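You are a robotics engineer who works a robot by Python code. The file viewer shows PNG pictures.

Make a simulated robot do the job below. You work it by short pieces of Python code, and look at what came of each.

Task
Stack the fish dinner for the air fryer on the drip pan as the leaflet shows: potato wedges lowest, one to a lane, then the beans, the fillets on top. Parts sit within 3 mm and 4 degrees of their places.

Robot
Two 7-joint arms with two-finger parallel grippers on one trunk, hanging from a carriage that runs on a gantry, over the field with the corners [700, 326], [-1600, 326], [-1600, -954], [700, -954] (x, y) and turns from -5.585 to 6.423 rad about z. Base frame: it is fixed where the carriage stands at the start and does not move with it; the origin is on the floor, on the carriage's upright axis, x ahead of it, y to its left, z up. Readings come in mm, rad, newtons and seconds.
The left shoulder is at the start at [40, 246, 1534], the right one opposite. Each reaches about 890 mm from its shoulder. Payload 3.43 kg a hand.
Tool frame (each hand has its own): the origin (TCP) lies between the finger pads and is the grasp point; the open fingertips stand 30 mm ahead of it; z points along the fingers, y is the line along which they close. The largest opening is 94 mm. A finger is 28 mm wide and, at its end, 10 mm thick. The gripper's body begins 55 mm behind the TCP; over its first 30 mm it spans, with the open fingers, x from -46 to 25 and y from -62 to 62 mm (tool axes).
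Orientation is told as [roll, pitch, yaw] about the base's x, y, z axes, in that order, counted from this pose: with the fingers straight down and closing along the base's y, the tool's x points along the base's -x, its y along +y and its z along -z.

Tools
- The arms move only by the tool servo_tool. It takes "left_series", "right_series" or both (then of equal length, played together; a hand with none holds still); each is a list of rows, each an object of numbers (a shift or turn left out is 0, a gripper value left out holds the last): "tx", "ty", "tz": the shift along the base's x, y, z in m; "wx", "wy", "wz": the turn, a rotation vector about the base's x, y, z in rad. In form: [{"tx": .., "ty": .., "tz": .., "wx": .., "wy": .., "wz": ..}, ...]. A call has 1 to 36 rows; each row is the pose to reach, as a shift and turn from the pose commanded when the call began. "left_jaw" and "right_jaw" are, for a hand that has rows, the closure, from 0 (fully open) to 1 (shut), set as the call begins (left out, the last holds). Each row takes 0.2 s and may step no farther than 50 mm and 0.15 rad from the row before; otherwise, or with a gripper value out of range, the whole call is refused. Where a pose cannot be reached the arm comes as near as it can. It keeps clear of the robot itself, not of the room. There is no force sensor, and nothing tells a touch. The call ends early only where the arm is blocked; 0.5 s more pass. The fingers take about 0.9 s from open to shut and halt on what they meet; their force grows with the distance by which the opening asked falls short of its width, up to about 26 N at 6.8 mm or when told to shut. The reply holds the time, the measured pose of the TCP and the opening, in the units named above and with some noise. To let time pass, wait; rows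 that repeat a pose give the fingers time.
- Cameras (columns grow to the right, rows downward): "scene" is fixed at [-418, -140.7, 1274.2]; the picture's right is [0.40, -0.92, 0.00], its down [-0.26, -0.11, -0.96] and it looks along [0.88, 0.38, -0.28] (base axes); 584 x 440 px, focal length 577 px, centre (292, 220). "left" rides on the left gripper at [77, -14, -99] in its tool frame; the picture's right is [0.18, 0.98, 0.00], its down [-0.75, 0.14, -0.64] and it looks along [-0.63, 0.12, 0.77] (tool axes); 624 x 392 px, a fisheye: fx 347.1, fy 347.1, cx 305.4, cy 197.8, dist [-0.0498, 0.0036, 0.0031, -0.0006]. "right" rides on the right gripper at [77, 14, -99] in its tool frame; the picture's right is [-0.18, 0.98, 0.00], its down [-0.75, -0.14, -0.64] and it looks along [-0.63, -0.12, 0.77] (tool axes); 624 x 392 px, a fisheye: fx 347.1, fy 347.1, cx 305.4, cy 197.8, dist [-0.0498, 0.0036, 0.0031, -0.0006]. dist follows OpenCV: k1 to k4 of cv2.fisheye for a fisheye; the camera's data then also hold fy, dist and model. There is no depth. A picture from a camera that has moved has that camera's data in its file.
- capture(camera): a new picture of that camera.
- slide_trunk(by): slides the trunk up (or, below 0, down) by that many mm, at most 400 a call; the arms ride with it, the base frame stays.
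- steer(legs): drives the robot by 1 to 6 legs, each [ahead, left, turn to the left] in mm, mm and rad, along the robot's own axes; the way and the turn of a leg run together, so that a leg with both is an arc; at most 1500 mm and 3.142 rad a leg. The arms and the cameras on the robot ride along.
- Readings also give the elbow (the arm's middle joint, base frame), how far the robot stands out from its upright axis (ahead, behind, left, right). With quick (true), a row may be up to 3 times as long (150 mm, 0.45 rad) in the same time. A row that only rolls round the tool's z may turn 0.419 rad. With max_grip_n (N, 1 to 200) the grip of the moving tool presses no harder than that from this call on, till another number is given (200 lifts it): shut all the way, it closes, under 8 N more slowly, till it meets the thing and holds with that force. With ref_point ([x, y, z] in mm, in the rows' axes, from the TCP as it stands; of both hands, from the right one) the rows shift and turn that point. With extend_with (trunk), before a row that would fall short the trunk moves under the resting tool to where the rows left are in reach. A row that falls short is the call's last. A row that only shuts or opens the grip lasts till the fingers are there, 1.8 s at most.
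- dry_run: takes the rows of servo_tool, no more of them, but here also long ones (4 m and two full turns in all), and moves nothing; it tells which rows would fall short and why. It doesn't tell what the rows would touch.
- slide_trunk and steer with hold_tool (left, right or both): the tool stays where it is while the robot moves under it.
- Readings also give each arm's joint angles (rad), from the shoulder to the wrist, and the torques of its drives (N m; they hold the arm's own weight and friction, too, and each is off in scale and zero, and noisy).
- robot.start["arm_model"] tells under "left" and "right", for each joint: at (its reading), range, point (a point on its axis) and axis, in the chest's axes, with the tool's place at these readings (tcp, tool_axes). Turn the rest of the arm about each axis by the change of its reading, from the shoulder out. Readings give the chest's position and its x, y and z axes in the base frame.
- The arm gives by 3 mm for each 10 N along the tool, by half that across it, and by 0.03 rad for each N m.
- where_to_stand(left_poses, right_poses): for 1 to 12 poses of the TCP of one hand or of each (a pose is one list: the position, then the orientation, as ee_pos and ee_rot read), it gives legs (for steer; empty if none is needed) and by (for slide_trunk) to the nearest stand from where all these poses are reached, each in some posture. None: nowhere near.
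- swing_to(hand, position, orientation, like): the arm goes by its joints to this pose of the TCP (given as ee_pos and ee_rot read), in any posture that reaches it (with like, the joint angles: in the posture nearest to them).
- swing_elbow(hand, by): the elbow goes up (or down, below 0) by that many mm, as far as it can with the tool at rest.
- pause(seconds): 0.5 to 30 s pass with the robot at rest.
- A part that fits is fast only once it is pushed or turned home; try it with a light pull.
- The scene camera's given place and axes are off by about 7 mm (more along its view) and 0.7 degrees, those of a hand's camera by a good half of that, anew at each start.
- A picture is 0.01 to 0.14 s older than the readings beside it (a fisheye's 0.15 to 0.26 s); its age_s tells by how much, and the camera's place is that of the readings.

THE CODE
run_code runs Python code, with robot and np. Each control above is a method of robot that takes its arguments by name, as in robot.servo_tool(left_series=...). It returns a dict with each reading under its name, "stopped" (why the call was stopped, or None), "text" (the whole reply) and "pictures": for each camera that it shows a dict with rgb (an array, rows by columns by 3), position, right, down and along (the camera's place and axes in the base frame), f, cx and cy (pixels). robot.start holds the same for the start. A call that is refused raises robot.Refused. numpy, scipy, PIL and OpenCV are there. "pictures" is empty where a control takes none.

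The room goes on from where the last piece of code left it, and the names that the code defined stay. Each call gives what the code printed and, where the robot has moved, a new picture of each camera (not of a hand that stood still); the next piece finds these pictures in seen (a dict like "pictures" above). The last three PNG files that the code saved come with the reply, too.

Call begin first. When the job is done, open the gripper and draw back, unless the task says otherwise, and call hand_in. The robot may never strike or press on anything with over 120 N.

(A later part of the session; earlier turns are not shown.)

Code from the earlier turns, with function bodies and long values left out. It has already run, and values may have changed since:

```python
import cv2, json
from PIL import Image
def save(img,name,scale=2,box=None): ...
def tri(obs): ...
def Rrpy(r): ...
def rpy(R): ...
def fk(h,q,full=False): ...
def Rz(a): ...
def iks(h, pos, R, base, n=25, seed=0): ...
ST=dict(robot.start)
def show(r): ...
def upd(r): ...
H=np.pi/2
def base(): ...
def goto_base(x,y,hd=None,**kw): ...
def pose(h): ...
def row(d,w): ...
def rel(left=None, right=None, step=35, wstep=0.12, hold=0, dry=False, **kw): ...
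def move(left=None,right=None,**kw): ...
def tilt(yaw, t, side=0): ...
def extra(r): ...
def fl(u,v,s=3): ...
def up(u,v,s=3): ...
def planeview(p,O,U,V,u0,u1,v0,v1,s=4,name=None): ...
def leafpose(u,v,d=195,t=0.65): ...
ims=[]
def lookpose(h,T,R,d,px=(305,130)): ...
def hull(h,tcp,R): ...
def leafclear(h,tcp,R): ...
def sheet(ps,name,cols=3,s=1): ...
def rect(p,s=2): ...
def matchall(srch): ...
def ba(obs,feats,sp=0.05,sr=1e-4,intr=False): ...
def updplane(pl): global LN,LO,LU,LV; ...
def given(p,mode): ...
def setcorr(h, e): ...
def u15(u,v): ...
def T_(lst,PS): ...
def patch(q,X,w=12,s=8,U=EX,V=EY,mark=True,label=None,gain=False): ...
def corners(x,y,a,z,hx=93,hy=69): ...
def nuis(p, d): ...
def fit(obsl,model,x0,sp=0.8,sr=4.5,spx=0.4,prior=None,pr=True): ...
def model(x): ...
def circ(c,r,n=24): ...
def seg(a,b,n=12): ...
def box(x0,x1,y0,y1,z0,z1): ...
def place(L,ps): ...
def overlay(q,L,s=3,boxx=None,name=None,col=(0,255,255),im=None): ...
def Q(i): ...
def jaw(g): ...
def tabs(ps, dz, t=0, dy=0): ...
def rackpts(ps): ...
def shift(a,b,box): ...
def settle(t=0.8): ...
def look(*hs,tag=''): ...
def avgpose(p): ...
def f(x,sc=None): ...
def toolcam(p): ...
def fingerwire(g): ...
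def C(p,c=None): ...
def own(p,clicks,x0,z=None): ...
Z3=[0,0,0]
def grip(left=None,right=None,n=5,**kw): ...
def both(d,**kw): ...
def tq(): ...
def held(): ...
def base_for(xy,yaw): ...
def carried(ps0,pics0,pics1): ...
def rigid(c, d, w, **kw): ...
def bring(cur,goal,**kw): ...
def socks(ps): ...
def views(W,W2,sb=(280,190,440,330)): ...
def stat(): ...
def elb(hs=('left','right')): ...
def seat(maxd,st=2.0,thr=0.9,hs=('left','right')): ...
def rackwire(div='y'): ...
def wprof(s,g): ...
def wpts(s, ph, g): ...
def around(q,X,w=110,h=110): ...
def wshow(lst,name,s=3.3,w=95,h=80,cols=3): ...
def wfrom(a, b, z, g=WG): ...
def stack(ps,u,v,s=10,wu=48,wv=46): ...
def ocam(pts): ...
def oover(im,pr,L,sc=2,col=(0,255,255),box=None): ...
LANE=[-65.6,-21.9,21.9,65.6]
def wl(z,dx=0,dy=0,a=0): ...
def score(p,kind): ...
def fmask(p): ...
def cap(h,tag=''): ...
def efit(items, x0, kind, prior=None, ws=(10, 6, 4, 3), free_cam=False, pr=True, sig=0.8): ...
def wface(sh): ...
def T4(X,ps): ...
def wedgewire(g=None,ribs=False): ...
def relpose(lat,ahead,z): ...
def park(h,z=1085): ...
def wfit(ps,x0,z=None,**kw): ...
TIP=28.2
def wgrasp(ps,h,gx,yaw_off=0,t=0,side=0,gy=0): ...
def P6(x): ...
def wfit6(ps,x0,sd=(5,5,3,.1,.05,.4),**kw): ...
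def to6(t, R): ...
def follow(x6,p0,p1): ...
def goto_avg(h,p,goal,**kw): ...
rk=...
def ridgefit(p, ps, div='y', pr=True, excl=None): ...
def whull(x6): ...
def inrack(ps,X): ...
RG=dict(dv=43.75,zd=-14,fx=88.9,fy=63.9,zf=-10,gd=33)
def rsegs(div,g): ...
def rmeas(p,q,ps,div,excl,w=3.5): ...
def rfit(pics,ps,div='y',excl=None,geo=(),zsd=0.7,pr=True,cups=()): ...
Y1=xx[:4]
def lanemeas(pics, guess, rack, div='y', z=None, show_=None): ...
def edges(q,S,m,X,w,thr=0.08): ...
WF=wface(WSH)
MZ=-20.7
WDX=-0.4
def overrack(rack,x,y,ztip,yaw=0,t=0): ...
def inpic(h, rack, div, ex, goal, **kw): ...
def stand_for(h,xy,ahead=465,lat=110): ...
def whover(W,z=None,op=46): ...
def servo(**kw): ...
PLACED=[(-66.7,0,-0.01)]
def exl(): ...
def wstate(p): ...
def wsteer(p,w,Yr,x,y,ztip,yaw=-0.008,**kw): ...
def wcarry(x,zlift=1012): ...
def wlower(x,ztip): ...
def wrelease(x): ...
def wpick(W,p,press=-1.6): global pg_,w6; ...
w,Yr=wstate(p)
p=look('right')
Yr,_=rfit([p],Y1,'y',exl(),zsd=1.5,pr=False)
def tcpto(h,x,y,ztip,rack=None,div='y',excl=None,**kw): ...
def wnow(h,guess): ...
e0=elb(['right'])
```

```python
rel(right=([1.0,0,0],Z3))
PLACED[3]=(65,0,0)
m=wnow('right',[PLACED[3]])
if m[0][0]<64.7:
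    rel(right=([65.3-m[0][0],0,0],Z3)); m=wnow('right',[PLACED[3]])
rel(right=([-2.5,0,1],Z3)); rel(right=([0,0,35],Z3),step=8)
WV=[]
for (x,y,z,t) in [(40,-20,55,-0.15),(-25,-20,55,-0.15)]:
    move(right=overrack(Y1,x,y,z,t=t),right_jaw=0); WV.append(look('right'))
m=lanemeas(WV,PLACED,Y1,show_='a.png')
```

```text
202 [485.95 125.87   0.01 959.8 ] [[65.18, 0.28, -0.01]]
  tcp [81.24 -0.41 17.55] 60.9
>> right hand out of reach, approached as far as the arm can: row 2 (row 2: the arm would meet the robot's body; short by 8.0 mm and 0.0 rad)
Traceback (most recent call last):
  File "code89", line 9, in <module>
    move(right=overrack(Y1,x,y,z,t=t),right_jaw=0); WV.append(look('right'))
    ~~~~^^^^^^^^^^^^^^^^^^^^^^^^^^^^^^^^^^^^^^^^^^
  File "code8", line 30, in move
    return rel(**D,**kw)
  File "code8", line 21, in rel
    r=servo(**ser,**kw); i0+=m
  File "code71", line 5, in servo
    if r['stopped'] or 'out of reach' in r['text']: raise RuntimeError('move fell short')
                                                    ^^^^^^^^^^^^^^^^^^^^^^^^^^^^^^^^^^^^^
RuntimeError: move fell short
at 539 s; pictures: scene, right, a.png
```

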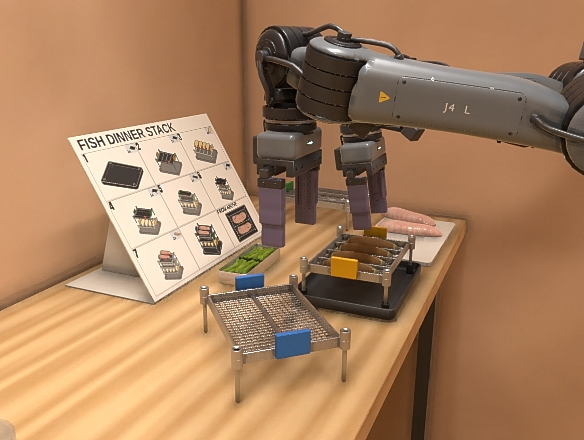

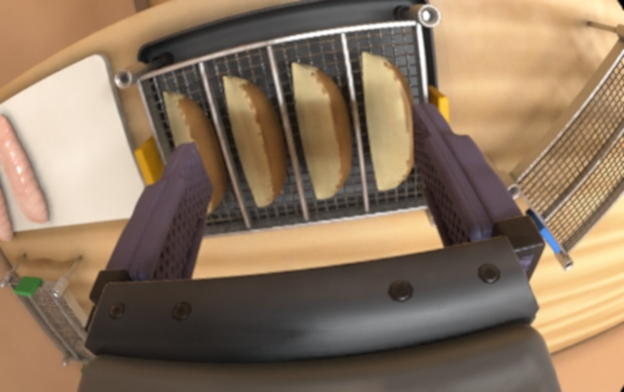

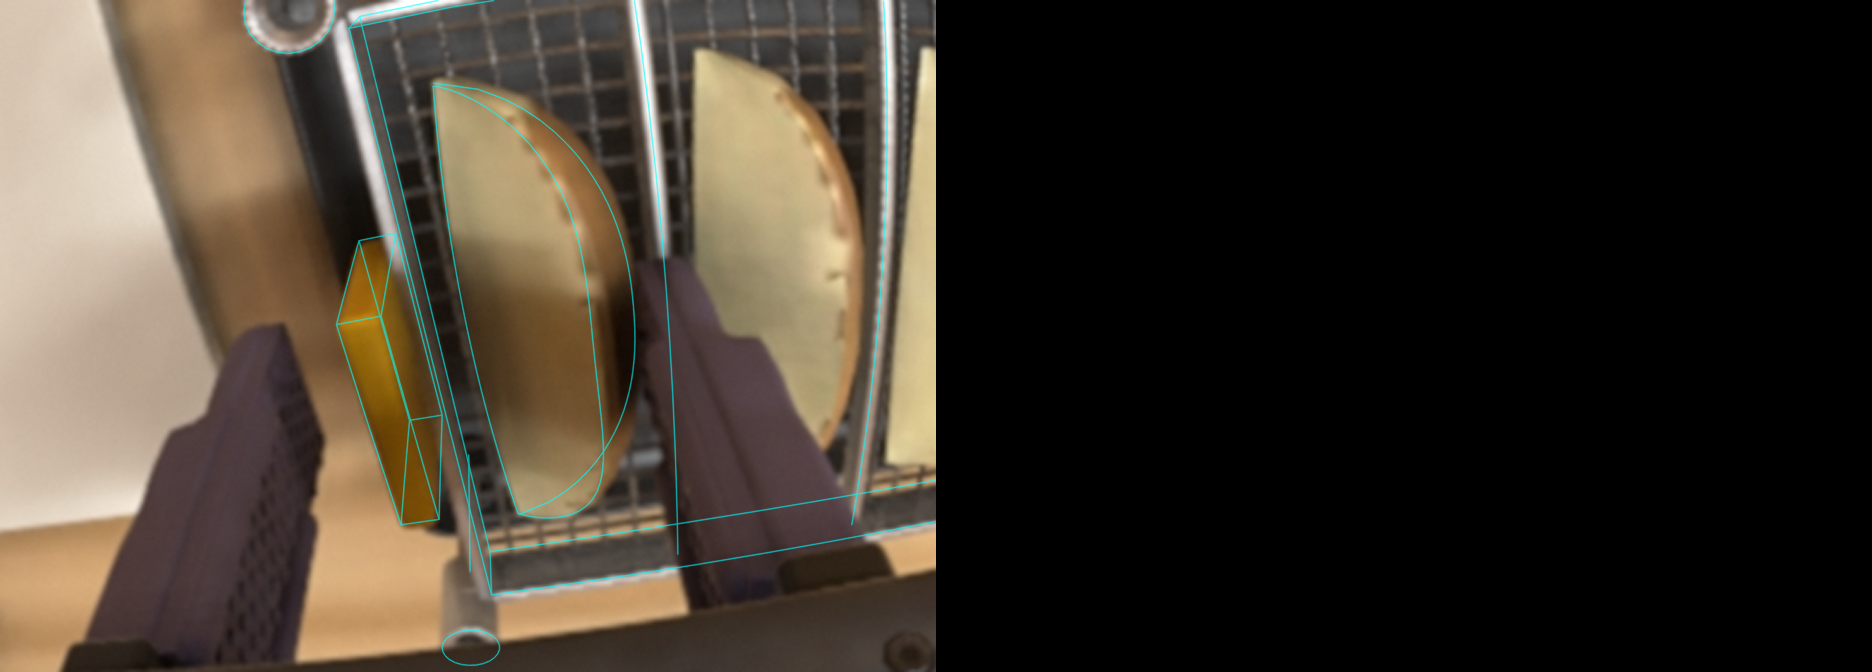

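```python
WV.append(look('right'))
print(base(),pose('left')[0],pose('right')[0])
park('right',1085)
print(base(),pose('left')[0],pose('right')[0])
```

```text
(np.float64(440.8), np.float64(-343.5), np.float64(1.5743963112430175), np.float64(1534.5)) [ 225.4  144.8 1085.8] [ 467.9  110.  1041.2]
(np.float64(440.8), np.float64(-343.5), np.float64(1.5743963112430175), np.float64(1534.5)) [ 225.4  144.8 1085.8] [ 467.9  110.  1041.2]
at 540 s; pictures: scene
```

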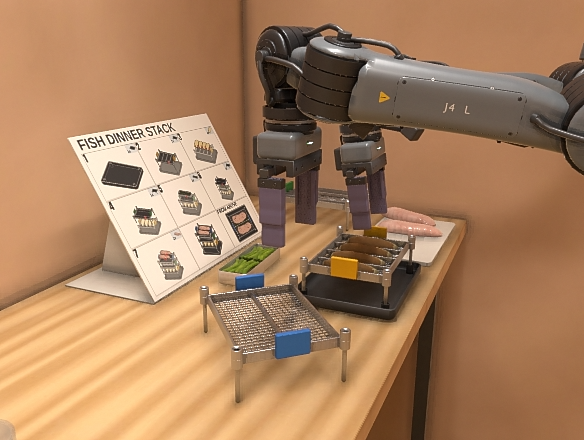

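```python
move(right=park('right',1085))
goto_base(620,-400,H)
WL=[]
for (x,y,z,t) in [(-25,-10,60,-0.2),(30,-10,60,-0.2)]:
    move(left=overrack(Y1,x,y,z,t=t),left_jaw=0); WL.append(look('left'))
m=lanemeas(WV+WL,PLACED,Y1)
def rackview(p,Yr,z,s=5,x=(-100,100),y=(-75,75),wires=None):
    c,sn=np.cos(Yr[2]),np.sin(Yr[2])
    im=planeview(C(p),[Yr[0],Yr[1],Yr[3]+z],[c,sn,0],[-sn,c,0],x[0],x[1],y[0],y[1],s)
    if wires:
        for w in wires:
            w=np.array(w); pts=np.c_[(w[:,0]-x[0])*s-.5,(y[1]-w[:,1])*s-.5]
            cv2.polylines(im,[np.round(pts*16).astype(np.int32)],False,(0,255,255),1,cv2.LINE_AA,4)
    return im
ims=[]
tw=[w for l in LANE for w in place([np.vstack([WF,WF[:1]])],[l+WDX,0,-0.008,0])]
for p in WL:
    Yr,_=rfit([p],Y1,'y',exl(),zsd=2,pr=False); ims.append(rackview(p,Yr,MZ,4.6,wires=tw+[[[-87.5,-62.5],[87.5,-62.5],[87.5,62.5],[-87.5,62.5],[-87.5,-62.5]]]))
sheet(ims,'a.png',2)
```

```text
>> right hand out of reach, approached as far as the arm can: row 5 (row 5: the arm would meet the robot's body; short by 11.0 mm and 0.0 rad)
Traceback (most recent call last):
  File "code91", line 1, in <module>
    move(right=park('right',1085))
    ~~~~^^^^^^^^^^^^^^^^^^^^^^^^^^
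  File "code8", line 30, in move
    return rel(**D,**kw)
  File "code8", line 21, in rel
    r=servo(**ser,**kw); i0+=m
  File "code71", line 5, in servo
    if r['stopped'] or 'out of reach' in r['text']: raise RuntimeError('move fell short')
                                                    ^^^^^^^^^^^^^^^^^^^^^^^^^^^^^^^^^^^^^
RuntimeError: move fell short
at 541 s; pictures: scene, right
```

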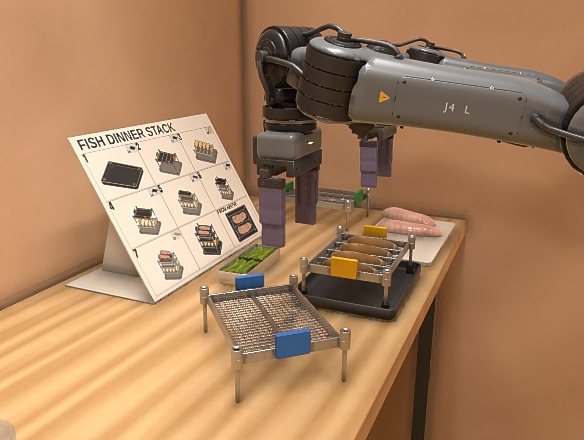

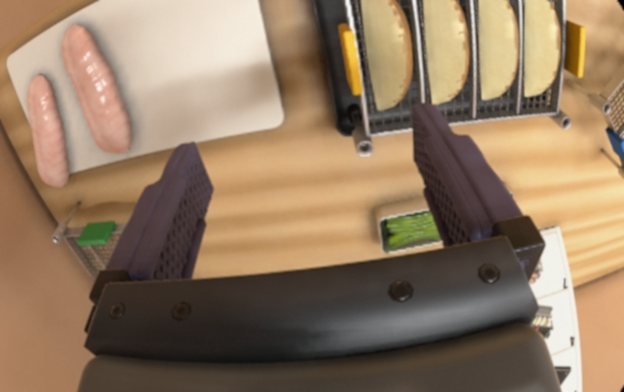

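```python
upd(robot.swing_elbow(hand='right',by=12)); print(ST['right_elbow'],ST['right_joint angles'],ST['stands out'])
move(right=park('right',1085))
goto_base(620,-400,H)
WL=[]
for (x,y,z,t) in [(-25,-10,60,-0.2),(30,-10,60,-0.2)]:
    move(left=overrack(Y1,x,y,z,t=t),left_jaw=0); WL.append(look('left'))
m=lanemeas(WV+WL,PLACED,Y1)
def rackview(p,Yr,z,s=5,x=(-100,100),y=(-75,75),wires=None):
    c,sn=np.cos(Yr[2]),np.sin(Yr[2])
    im=planeview(C(p),[Yr[0],Yr[1],Yr[3]+z],[c,sn,0],[-sn,c,0],x[0],x[1],y[0],y[1],s)
    if wires:
        for w in wires:
            w=np.array(w); pts=np.c_[(w[:,0]-x[0])*s-.5,(y[1]-w[:,1])*s-.5]
            cv2.polylines(im,[np.round(pts*16).astype(np.int32)],False,(0,255,255),1,cv2.LINE_AA,4)
    return im
ims=[]
tw=[w for l in LANE for w in place([np.vstack([WF,WF[:1]])],[l+WDX,0,-0.008,0])]
for p in WL:
    Yr,_=rfit([p],Y1,'y',exl(),zsd=2,pr=False); ims.append(rackview(p,Yr,MZ,4.6,wires=tw+[[[-87.5,-62.5],[87.5,-62.5],[87.5,62.5],[-87.5,62.5],[-87.5,-62.5]]]))
sheet(ims,'a.png',2)
```

```text
[632.3, -200.6, 1214.9] [0.22, -0.178, 0.115, 1.581, -0.702, -1.881, 0.613] [542.0, 94.0, 311.0, 313.0]
203 [486.12 126.88   0.01 959.82] [[-67.66, -0.26, 0.02], [-22.86, 2.21, -0.01], [21.4, 1.93, -0.01], [65.46, 1.08, -0.01]]
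204 [484.96 125.71   0.01 959.28] [[-66.58, -0.08, -0.0], [-22.65, 2.43, -0.01], [21.63, 1.74, -0.01], [66.33, -4.31, -0.03]]
205 [485.81 126.44   0.01 959.  ] [[-66.81, -0.25, -0.01], [-22.83, 1.99, -0.01], [21.08, 0.98, -0.0], [66.03, -1.1, -0.02]]
206 [486.26 126.73   0.01 958.86] [[-67.37, 0.39, -0.0], [-23.2, 1.64, -0.01], [20.97, 1.16, -0.01], [65.11, 0.49, -0.01]]
at 549 s; pictures: scene, right, left, a.png
```

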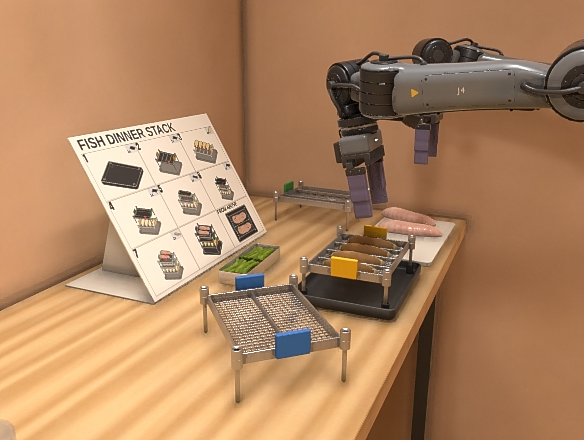

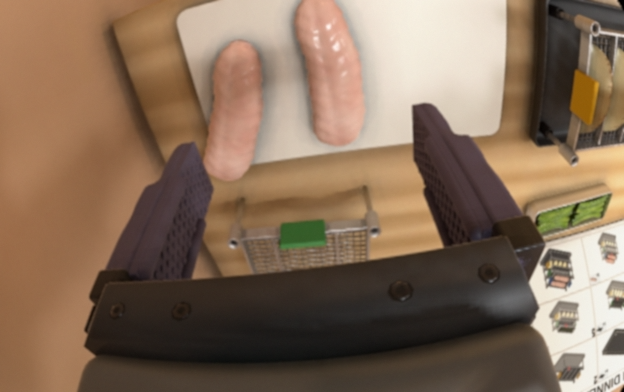

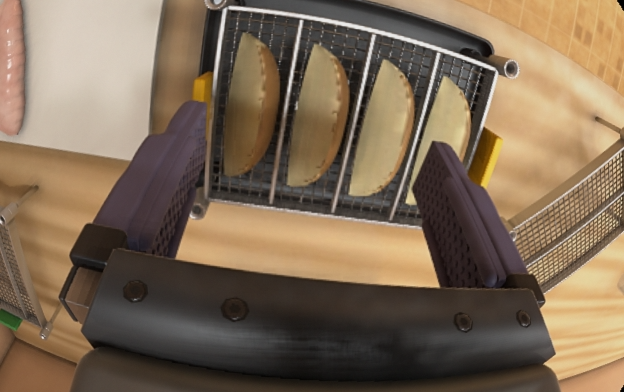

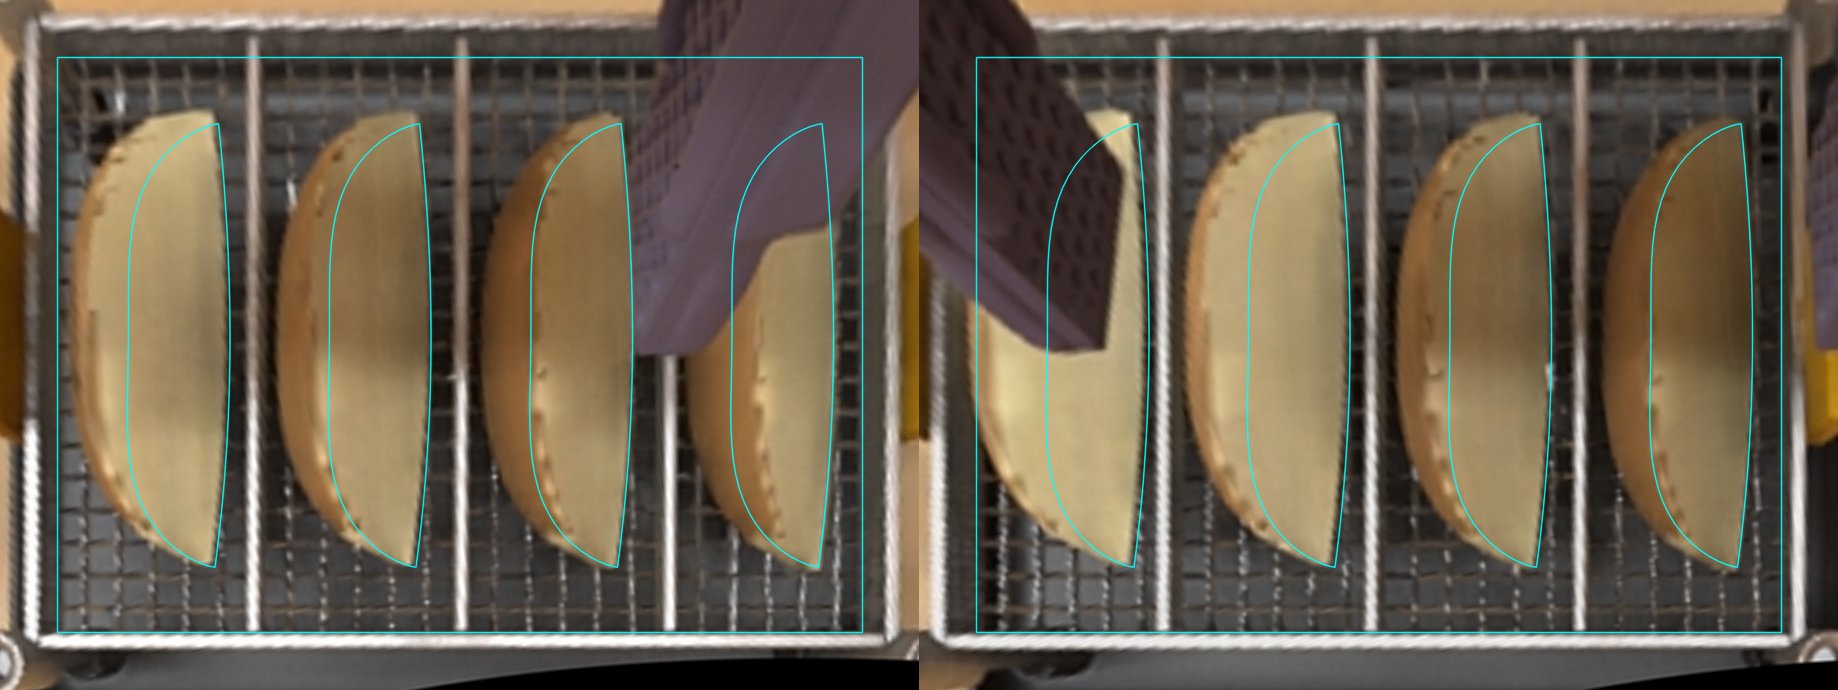

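```python
PLACED=[(-66.8,0.6,-0.005),(-22.9,0.6,-0.01),(21.2,0.4,-0.005),(65.3,-0.2,-0.01)]
G0=np.array([875,340,-1.623,954.])
for hd in (20,30,40,50):
  for dist in (500,540):
    a=np.radians(hd); b=(875-dist*np.cos(a),340-dist*np.sin(a),a,1534)
    out=[]
    for dz in (23.5,130):
      for h,(P_,R_) in tabs(G0,dz,0).items():
        s=iks(h,P_,R_,b,n=14); s=[q for q in s if q[1][2]<1300]
        if not s: out.append((h,dz,None)); continue
        q=max(s,key=lambda q:q[2]); out.append((h[0],dz,round(q[2],2),q[1].round().tolist()))
    print(hd,dist,np.round(b[:2]),out)
```

```text
20 500 [405. 169.] [('l', 23.5, np.float64(0.41), [562.0, 476.0, 1268.0]), ('r', 23.5, np.float64(0.38), [632.0, 8.0, 1215.0]), ('l', 130, np.float64(0.24), [520.0, 420.0, 1234.0]), ('r', 130, np.float64(0.15), [622.0, -1.0, 1211.0])]
20 540 [368. 155.] [('l', 23.5, np.float64(0.33), [546.0, 445.0, 1283.0]), ('r', 23.5, np.float64(0.4), [649.0, 6.0, 1241.0]), ('l', 130, np.float64(0.26), [523.0, 410.0, 1260.0]), ('r', 130, np.float64(0.16), [624.0, 12.0, 1231.0])]
30 500 [442.  90.] [('l', 23.5, np.float64(0.37), [554.0, 412.0, 1274.0]), ('r', 23.5, np.float64(0.39), [696.0, -31.0, 1216.0]), ('l', 130, np.float64(0.26), [527.0, 361.0, 1244.0]), ('r', 130, np.float64(0.15), [666.0, -43.0, 1206.0])]
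30 540 [407.  70.] [('l', 23.5, np.float64(0.27), [548.0, 375.0, 1293.0]), ('r', 23.5, np.float64(0.4), [704.0, -32.0, 1237.0]), ('l', 130, np.float64(0.26), [546.0, 375.0, 1291.0]), ('r', 130, np.float64(0.19), [644.0, -31.0, 1216.0])]
40 500 [492.  19.] [('l', 23.5, np.float64(0.33), [560.0, 349.0, 1281.0]), ('r', 23.5, np.float64(0.37), [748.0, -63.0, 1210.0]), ('l', 130, np.float64(0.22), [555.0, 309.0, 1262.0]), ('r', 130, np.float64(0.13), [749.0, -79.0, 1207.0])]
40 540 [461.  -7.] [('left', 23.5, None), ('r', 23.5, np.float64(0.38), [756.0, -60.0, 1230.0]), ('l', 130, np.float64(0.25), [550.0, 314.0, 1294.0]), ('r', 130, np.float64(0.18), [700.0, -67.0, 1214.0])]
50 500 [554. -43.] [('l', 23.5, np.float64(0.29), [581.0, 294.0, 1294.0]), ('r', 23.5, np.float64(0.36), [811.0, -83.0, 1208.0]), ('l', 130, np.float64(0.22), [567.0, 250.0, 1262.0]), ('r', 130, np.float64(0.15), [774.0, -94.0, 1203.0])]
50 540 [528. -74.] [('left', 23.5, None), ('r', 23.5, np.float64(0.34), [797.0, -90.0, 1217.0]), ('l', 130, np.float64(0.21), [570.0, 251.0, 1299.0]), ('r', 130, np.float64(0.16), [753.0, -84.0, 1215.0])]
at 549 s; pictures: none, as the robot has not moved
```

```python
move(left=(pose('left')[0]+[0,0,70],[0,0,H]))
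goto_base(480,-330,H)
GH=np.radians(42); GB=(875-520*np.cos(GH),340-520*np.sin(GH),GH); print(GB)
def asif(poses,B):
    # poses given for base B, expressed for the present base
    bx,by,bh,_=base(); Rd=Rz(bh-B[2]); out={}
    for h,(P_,R_) in poses.items():
        d=Rd@np.array([P_[0]-B[0],P_[1]-B[1],0]); out[h]=(np.array([bx+d[0],by+d[1],P_[2]]),Rd@R_)
    return out
F=asif(tabs(G0,140,0),GB); print({h:F[h][0] for h in F},pose('left')[0],pose('right')[0])
print(move(**F,dry=True)['text'][:800])
```

```text
(np.float64(488.564690751755), np.float64(-7.947915306606262), np.float64(0.7330382858376184))
{'left': array([ 414.716,  255.625, 1094.   ]), 'right': array([ 546.508,  124.373, 1094.   ])} [ 373.3  192.2 1116.9] [ 692.6  159.3 1082.6]
every row is in reach
at 551 s; pictures: scene, right, left
```

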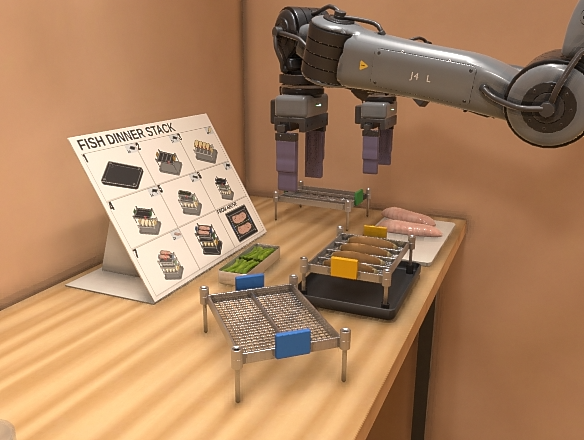

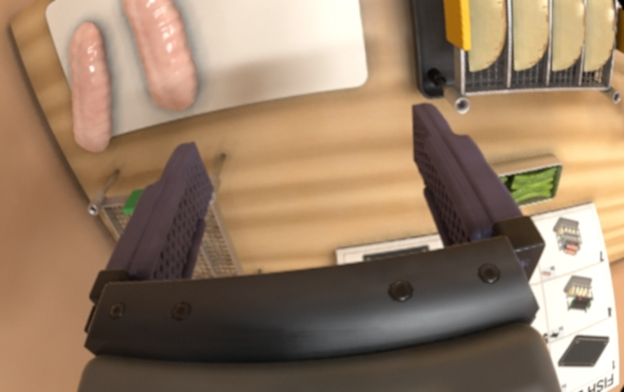

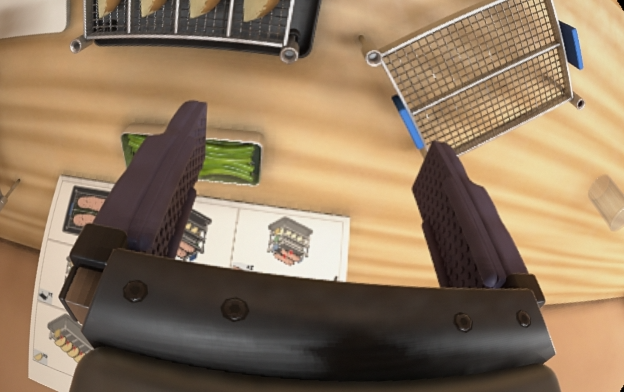

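```python
move(**F,left_jaw=jaw(36),right_jaw=jaw(36))
goto_base(440,-170,np.radians(50))
print(base(),ST['stands out'],ST['left_elbow'],ST['right_elbow'],pose('left')[0],pose('right')[0])
print(ST['left_joint angles'],ST['right_joint angles'])
```

```text
(np.float64(440.8), np.float64(-169.1), np.float64(0.8741886545683931), np.float64(1534.0)) [640.0, 94.0, 313.0, 311.0] [468.9, 150.6, 1284.8] [663.2, -193.8, 1209.9] [ 767.4  321.5 1093.6] [ 784.7  135.6 1095. ]
[0.628, -0.178, -0.112, 1.007, -0.74, -1.684, 0.148] [0.164, -0.152, -0.272, 1.665, -0.316, -1.881, 1.386]
at 556 s; pictures: scene, right, left
```

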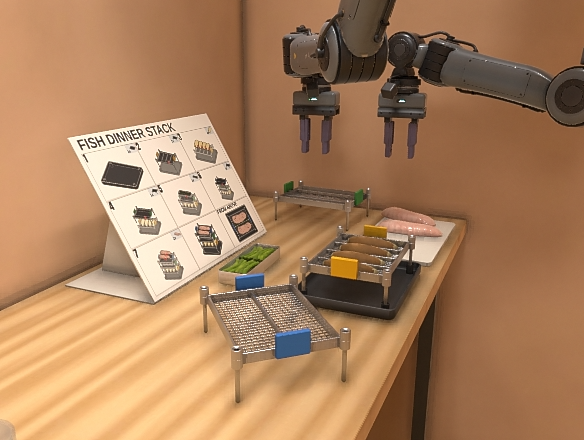

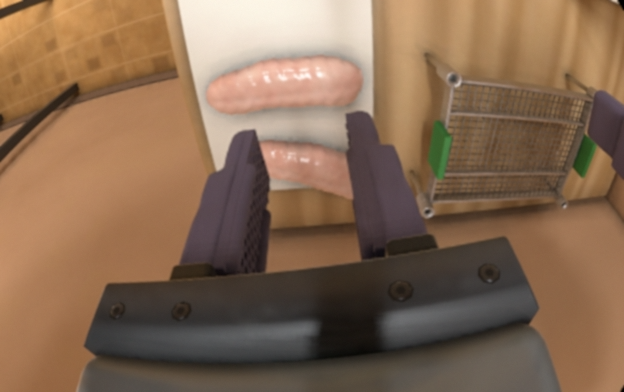

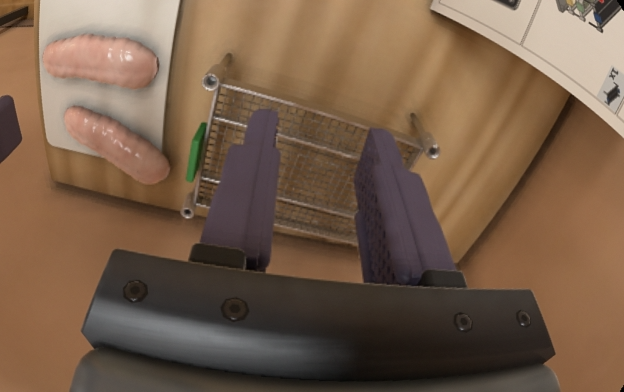

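```python
pa,pb=look('left','right'); FV=[pa,pb]
save(pa,'a.png',3,(150,40,470,270)); save(pb,'b.png',3,(390,30,624,240))
```

```text
at 557 s; pictures: scene, a.png, b.png
```

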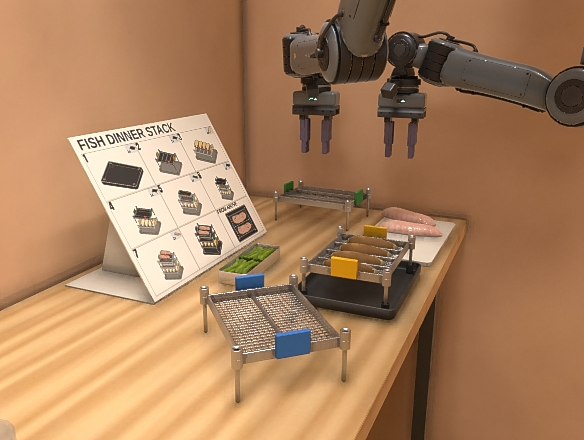

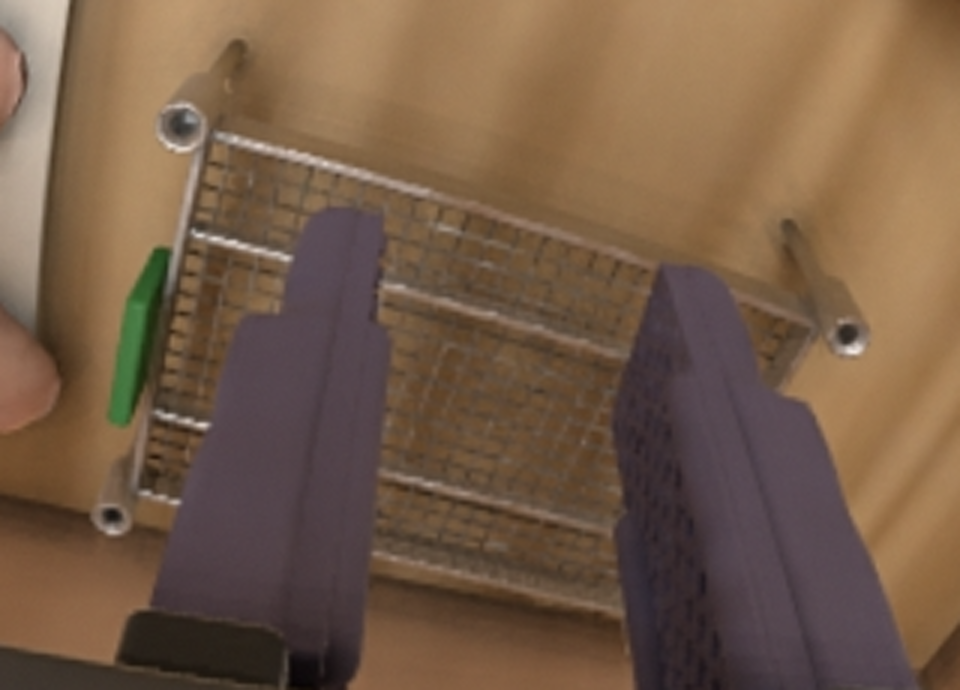

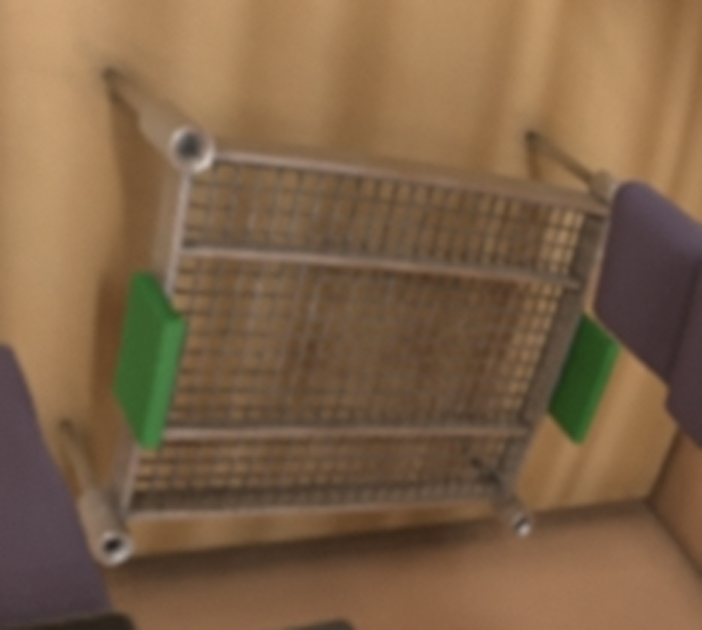

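```python
def clk(p,box,s,L,sd=0.5): return [(p['id'],k,np.array([(u+.5)/s-.5+box[0],(v+.5)/s-.5+box[1]]),sd if k[0]=='c' else 1.5) for k,u,v in L]
o=clk(pa,(150,40),3,[('cNR',182,127),('cNL',848,336),('cFR',113,515),('lNR',238,45),('lNL',786,224)])+clk(pb,(390,30),3,[('cNR',189,149),('cFR',113,546),('cFL',521,524),('lNR',110,73),('lNL',531,136),('lFR',68,427),('lFL',476,463)])
G0,_=fit(o,rackpts,G0,sp=.6,sr=1.5)
G0b,_=rfit([pa,pb],G0,'g',geo=('gd',),zsd=1)
a=overlay(C(pa),place(rackwire('g'),G0),3,(150,40,470,270)); b=overlay(C(pb),place(rackwire('g'),G0),3,(390,30,624,260)); Image.fromarray(np.hstack([a,b])).save('a.png')
```

```text
x [871.1119, 340.4674, -1.6316, 952.8283] 
sd [0.576 0.528 0.002 0.698] rms 2.316144252064829 max 8.689783630654233
rack [870.95  340.589  -1.63  953.4    32.407] [10, 11] rms 0.26
at 557 s; pictures: a.png
```

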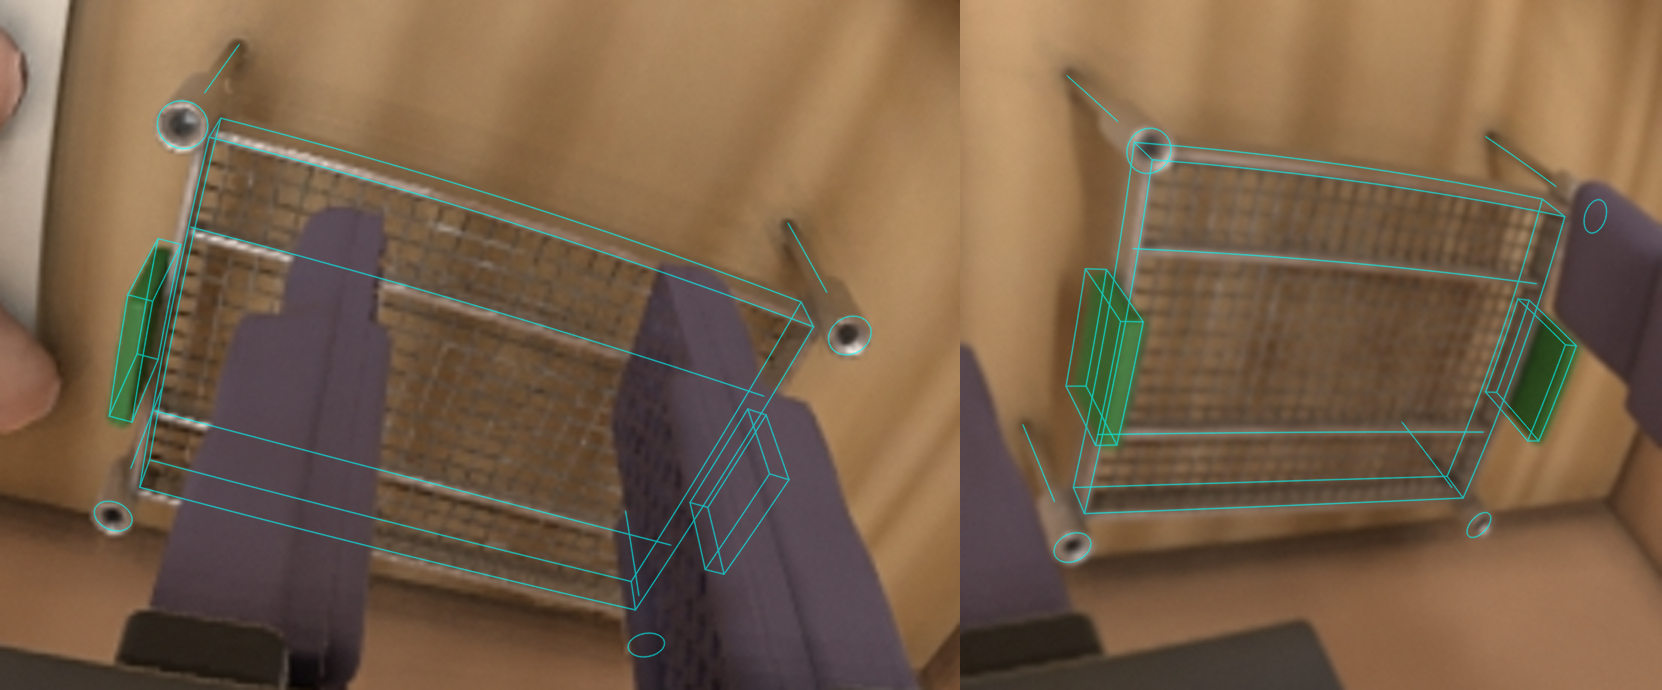

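```python
G0=G0b[:4].copy(); RG['gd']=32.4
GB=(G0[0]-520*np.cos(GH),G0[1]-520*np.sin(GH),GH)
goto_base(*GB)
print(base(),ST['stands out'],pose('left')[0],pose('right')[0])
print(move(**tabs(G0,55,-0.1),dry=True)['text'][:400])
move(**tabs(G0,60,-0.1),step=25)
pa,pb=look('left','right')
Ga,_=rfit([pa],G0,'g'); Gb,_=rfit([pb],G0,'g')
a=overlay(C(pa),place(rackwire('g'),G0),2,(0,0,480,280)); b=overlay(C(pb),place(rackwire('g'),G0),2,(144,0,624,280)); Image.fromarray(np.hstack([a,b])).save('a.png')
print(ST['left_joint angles'],ST['right_joint angles'])
```

```text
(np.float64(482.4), np.float64(-7.6), np.float64(0.7336847702012076), np.float64(1534.7)) [640.0, 94.0, 313.0, 311.0] [ 874.6  431.5 1093.4] [ 865.3  246.  1094.6]
every row is in reach
rack [871.368 342.413  -1.632 952.444] [18] rms 0.43
rack [871.558 341.192  -1.631 953.368] [19] rms 0.28
[0.773, -0.148, -0.332, 0.572, -0.543, -1.412, 0.077] [0.166, -0.157, -0.213, 1.435, -0.293, -1.686, 1.328]
at 561 s; pictures: scene, right, left, a.png
```

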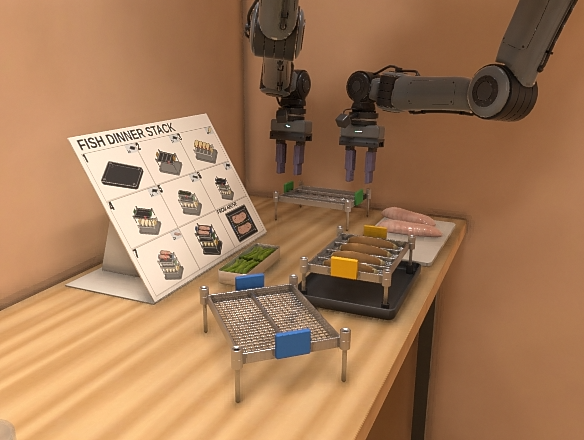

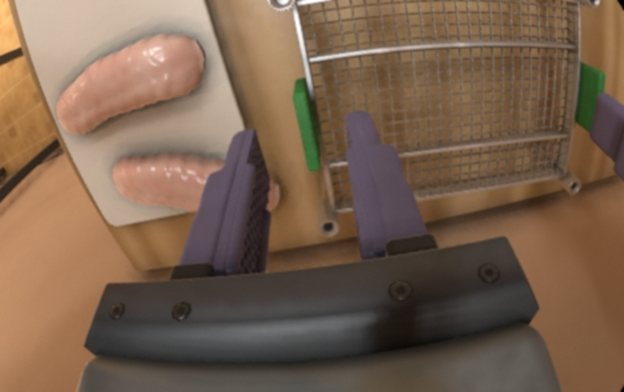

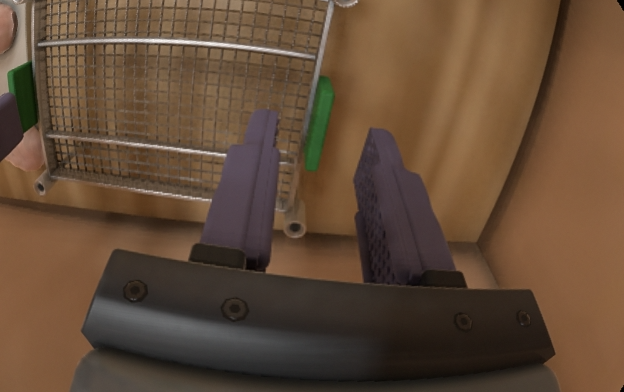

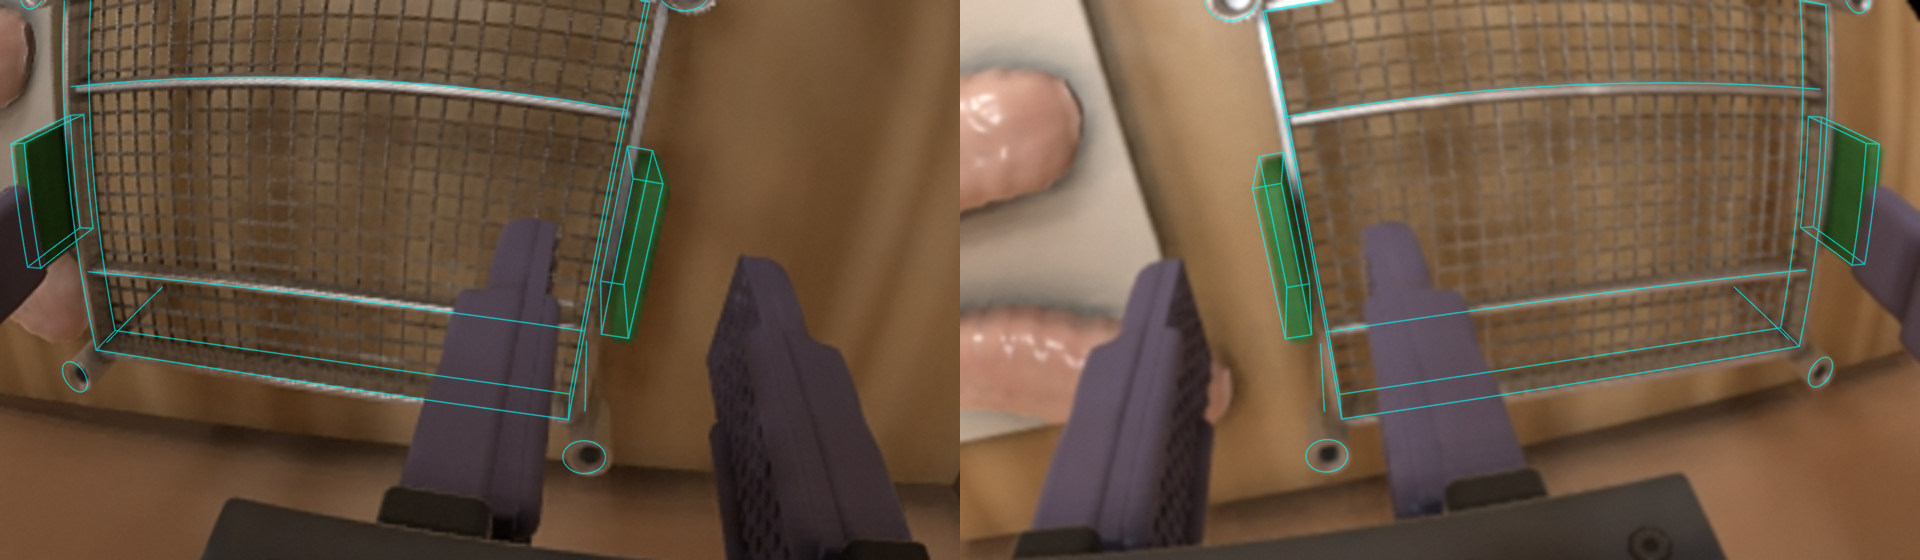

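```python
def tabs2(pl,pr_,dz,t=0,dy=0,hx=94):
    out={}
    for h,s,ps in(('left',-1,pl),('right',1,pr_)):
        out[h]=(np.array([ps[0],ps[1],ps[3]])+Rz(ps[2])@np.array([s*hx,dy,dz]),tilt(H+ps[2],t))
    return out
Ga[3]=Gb[3]=953.4
print(move(**tabs2(Ga,Gb,23.5),dry=True)['text'][:400])
move(**tabs2(Ga,Gb,44),step=15)
pa,pb=look('left','right')
Ga,_=rfit([pa],Ga,'g'); Gb,_=rfit([pb],Gb,'g')
print(inrack(Ga,avgpose(pa)[0]),inrack(Gb,avgpose(pb)[0]))
Ga[3]=Gb[3]=953.4
move(**tabs2(Ga,Gb,23.5),step=7)
pa,pb=look('left','right')
Ga,_=rfit([pa],Ga,'g'); Gb,_=rfit([pb],Gb,'g')
print(inrack(Ga,avgpose(pa)[0]),inrack(Gb,avgpose(pb)[0])); stat()
a=overlay(C(pa),place(rackwire('g'),Ga),2,(0,0,480,280)); b=overlay(C(pb),place(rackwire('g'),Gb),2,(144,0,624,280)); Image.fromarray(np.hstack([a,b])).save('a.png')
print(ST['left_joint angles'],ST['right_joint angles'])
```

```text
every row is in reach
rack [871.827 342.367  -1.631 952.205] [18] rms 0.38
rack [872.085 341.134  -1.631 953.278] [16] rms 0.31
[-92.203  -0.495  44.461] [93.843 -1.142 43.831]
rack [872.258 341.967  -1.631 952.418] [17] rms 0.41
rack [871.776 341.471  -1.633 953.373] [15] rms 0.34
[-93.483  -1.09   25.016] [93.348 -0.539 24.108]
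[877.3, 435.9, 977.2] [-0.001, 0.0, -0.057] [865.7, 248.5, 977.7] [-0.001, 0.005, -0.064] | [24.2   5.23 -0.05] [ 9.91  9.97 -0.13]
[0.754, -0.127, -0.368, 0.508, -0.483, -1.22, 0.023] [0.18, -0.068, -0.358, 1.353, -0.248, -1.548, 1.407]
at 565 s; pictures: scene, right, left, a.png
```

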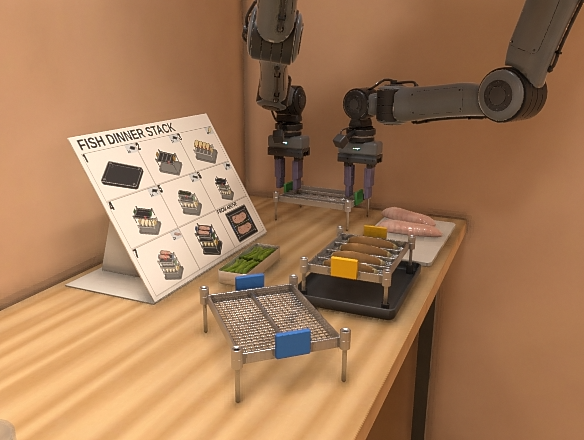

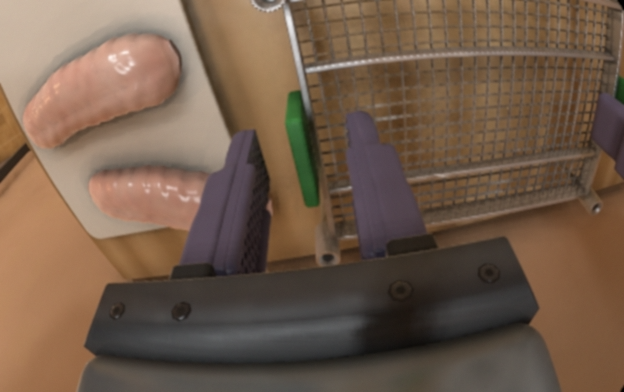

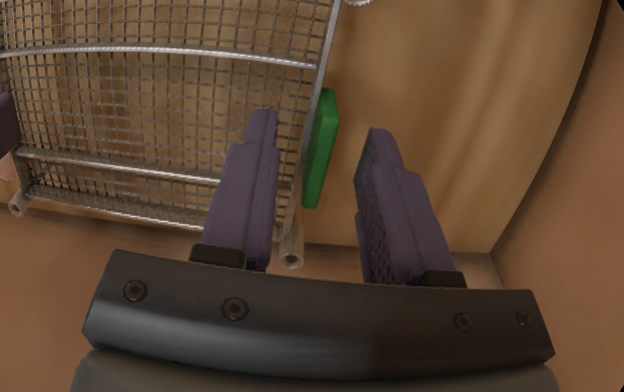

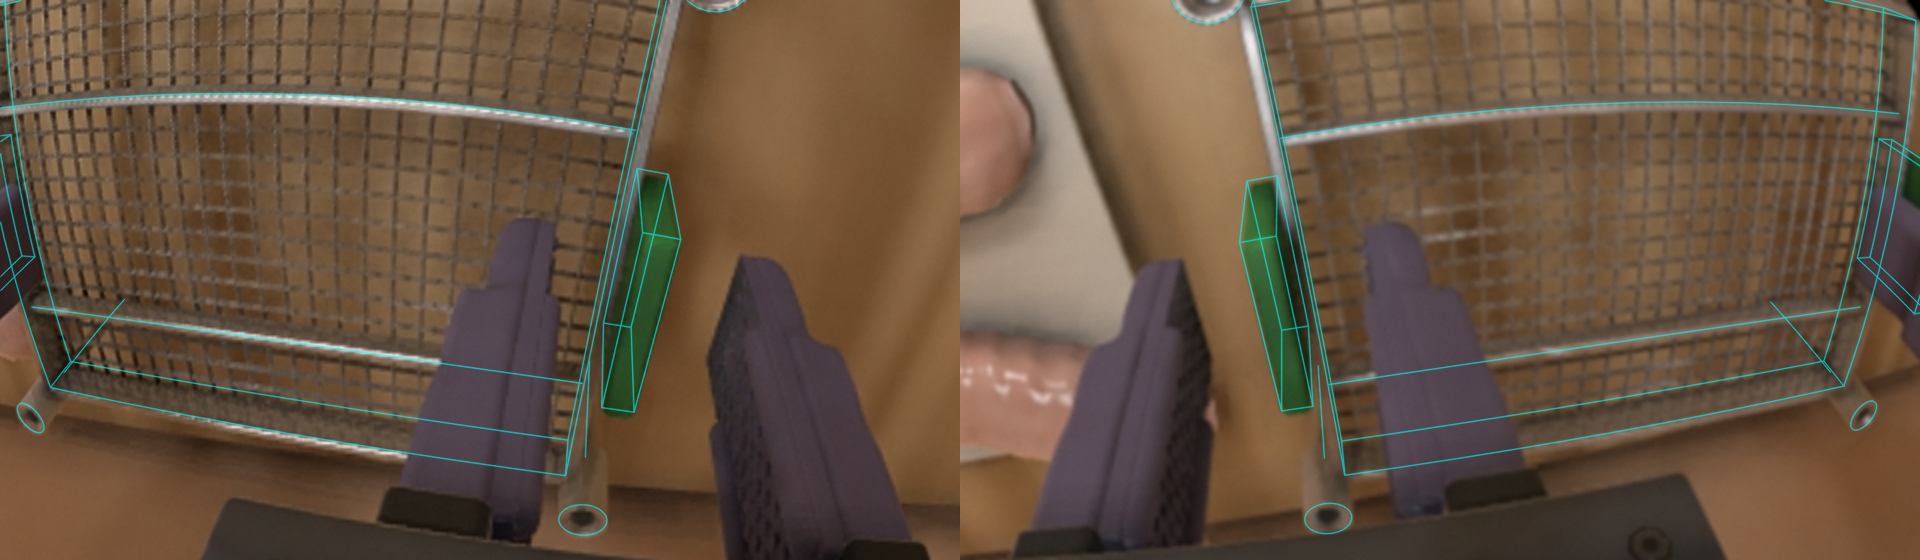

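```python
grip(1,1,max_grip_n=22)
pg=look('left','right'); print([p['gap'] for p in pg]); stat()
Ga,_=rfit([pg[0]],Ga,'g'); Gb,_=rfit([pg[1]],Gb,'g'); Gg,_=rfit(pg,(Ga+Gb)/2,'g')
both([0,0,15],step=5)
pa,pb=look('left','right'); print([p['gap'] for p in (pa,pb)]); stat()
cur=carried(Gg,pg,[pa,pb]); print(cur[0])
rfit([pa,pb],[cur[0][0],cur[0][1],Gg[2],cur[0][2]],'g',zsd=3)
a=overlay(C(pa),place(rackwire('g'),cur),2,(0,0,480,280)); b=overlay(C(pb),place(rackwire('g'),cur),2,(144,0,624,280)); Image.fromarray(np.hstack([a,b])).save('a.png')
```

```text
[6.8, 6.5]
[877.3, 436.5, 976.7] [0.0, 0.002, -0.06] [865.7, 248.0, 977.6] [-0.002, 0.007, -0.062] | [24.66  5.24 -0.12] [10.05 10.07 -0.23]
rack [872.013 342.373  -1.631 951.952] [20] rms 0.49
rack [871.815 341.885  -1.632 953.094] [18] rms 0.48
rack [871.927 342.095  -1.631 952.439] [20, 18] rms 0.5
[6.8, 6.5]
[875.9, 435.7, 990.8] [-0.002, 0.002, -0.06] [865.3, 248.5, 992.3] [-0.003, 0.004, -0.06] | [24.34  5.47 -0.01] [ 9.57 10.67  0.16]
[871.143 342.027 966.683]
rack [871.142 342.045  -1.63  966.704] [20, 17] rms 0.48
at 570 s; pictures: scene, right, left, a.png
```

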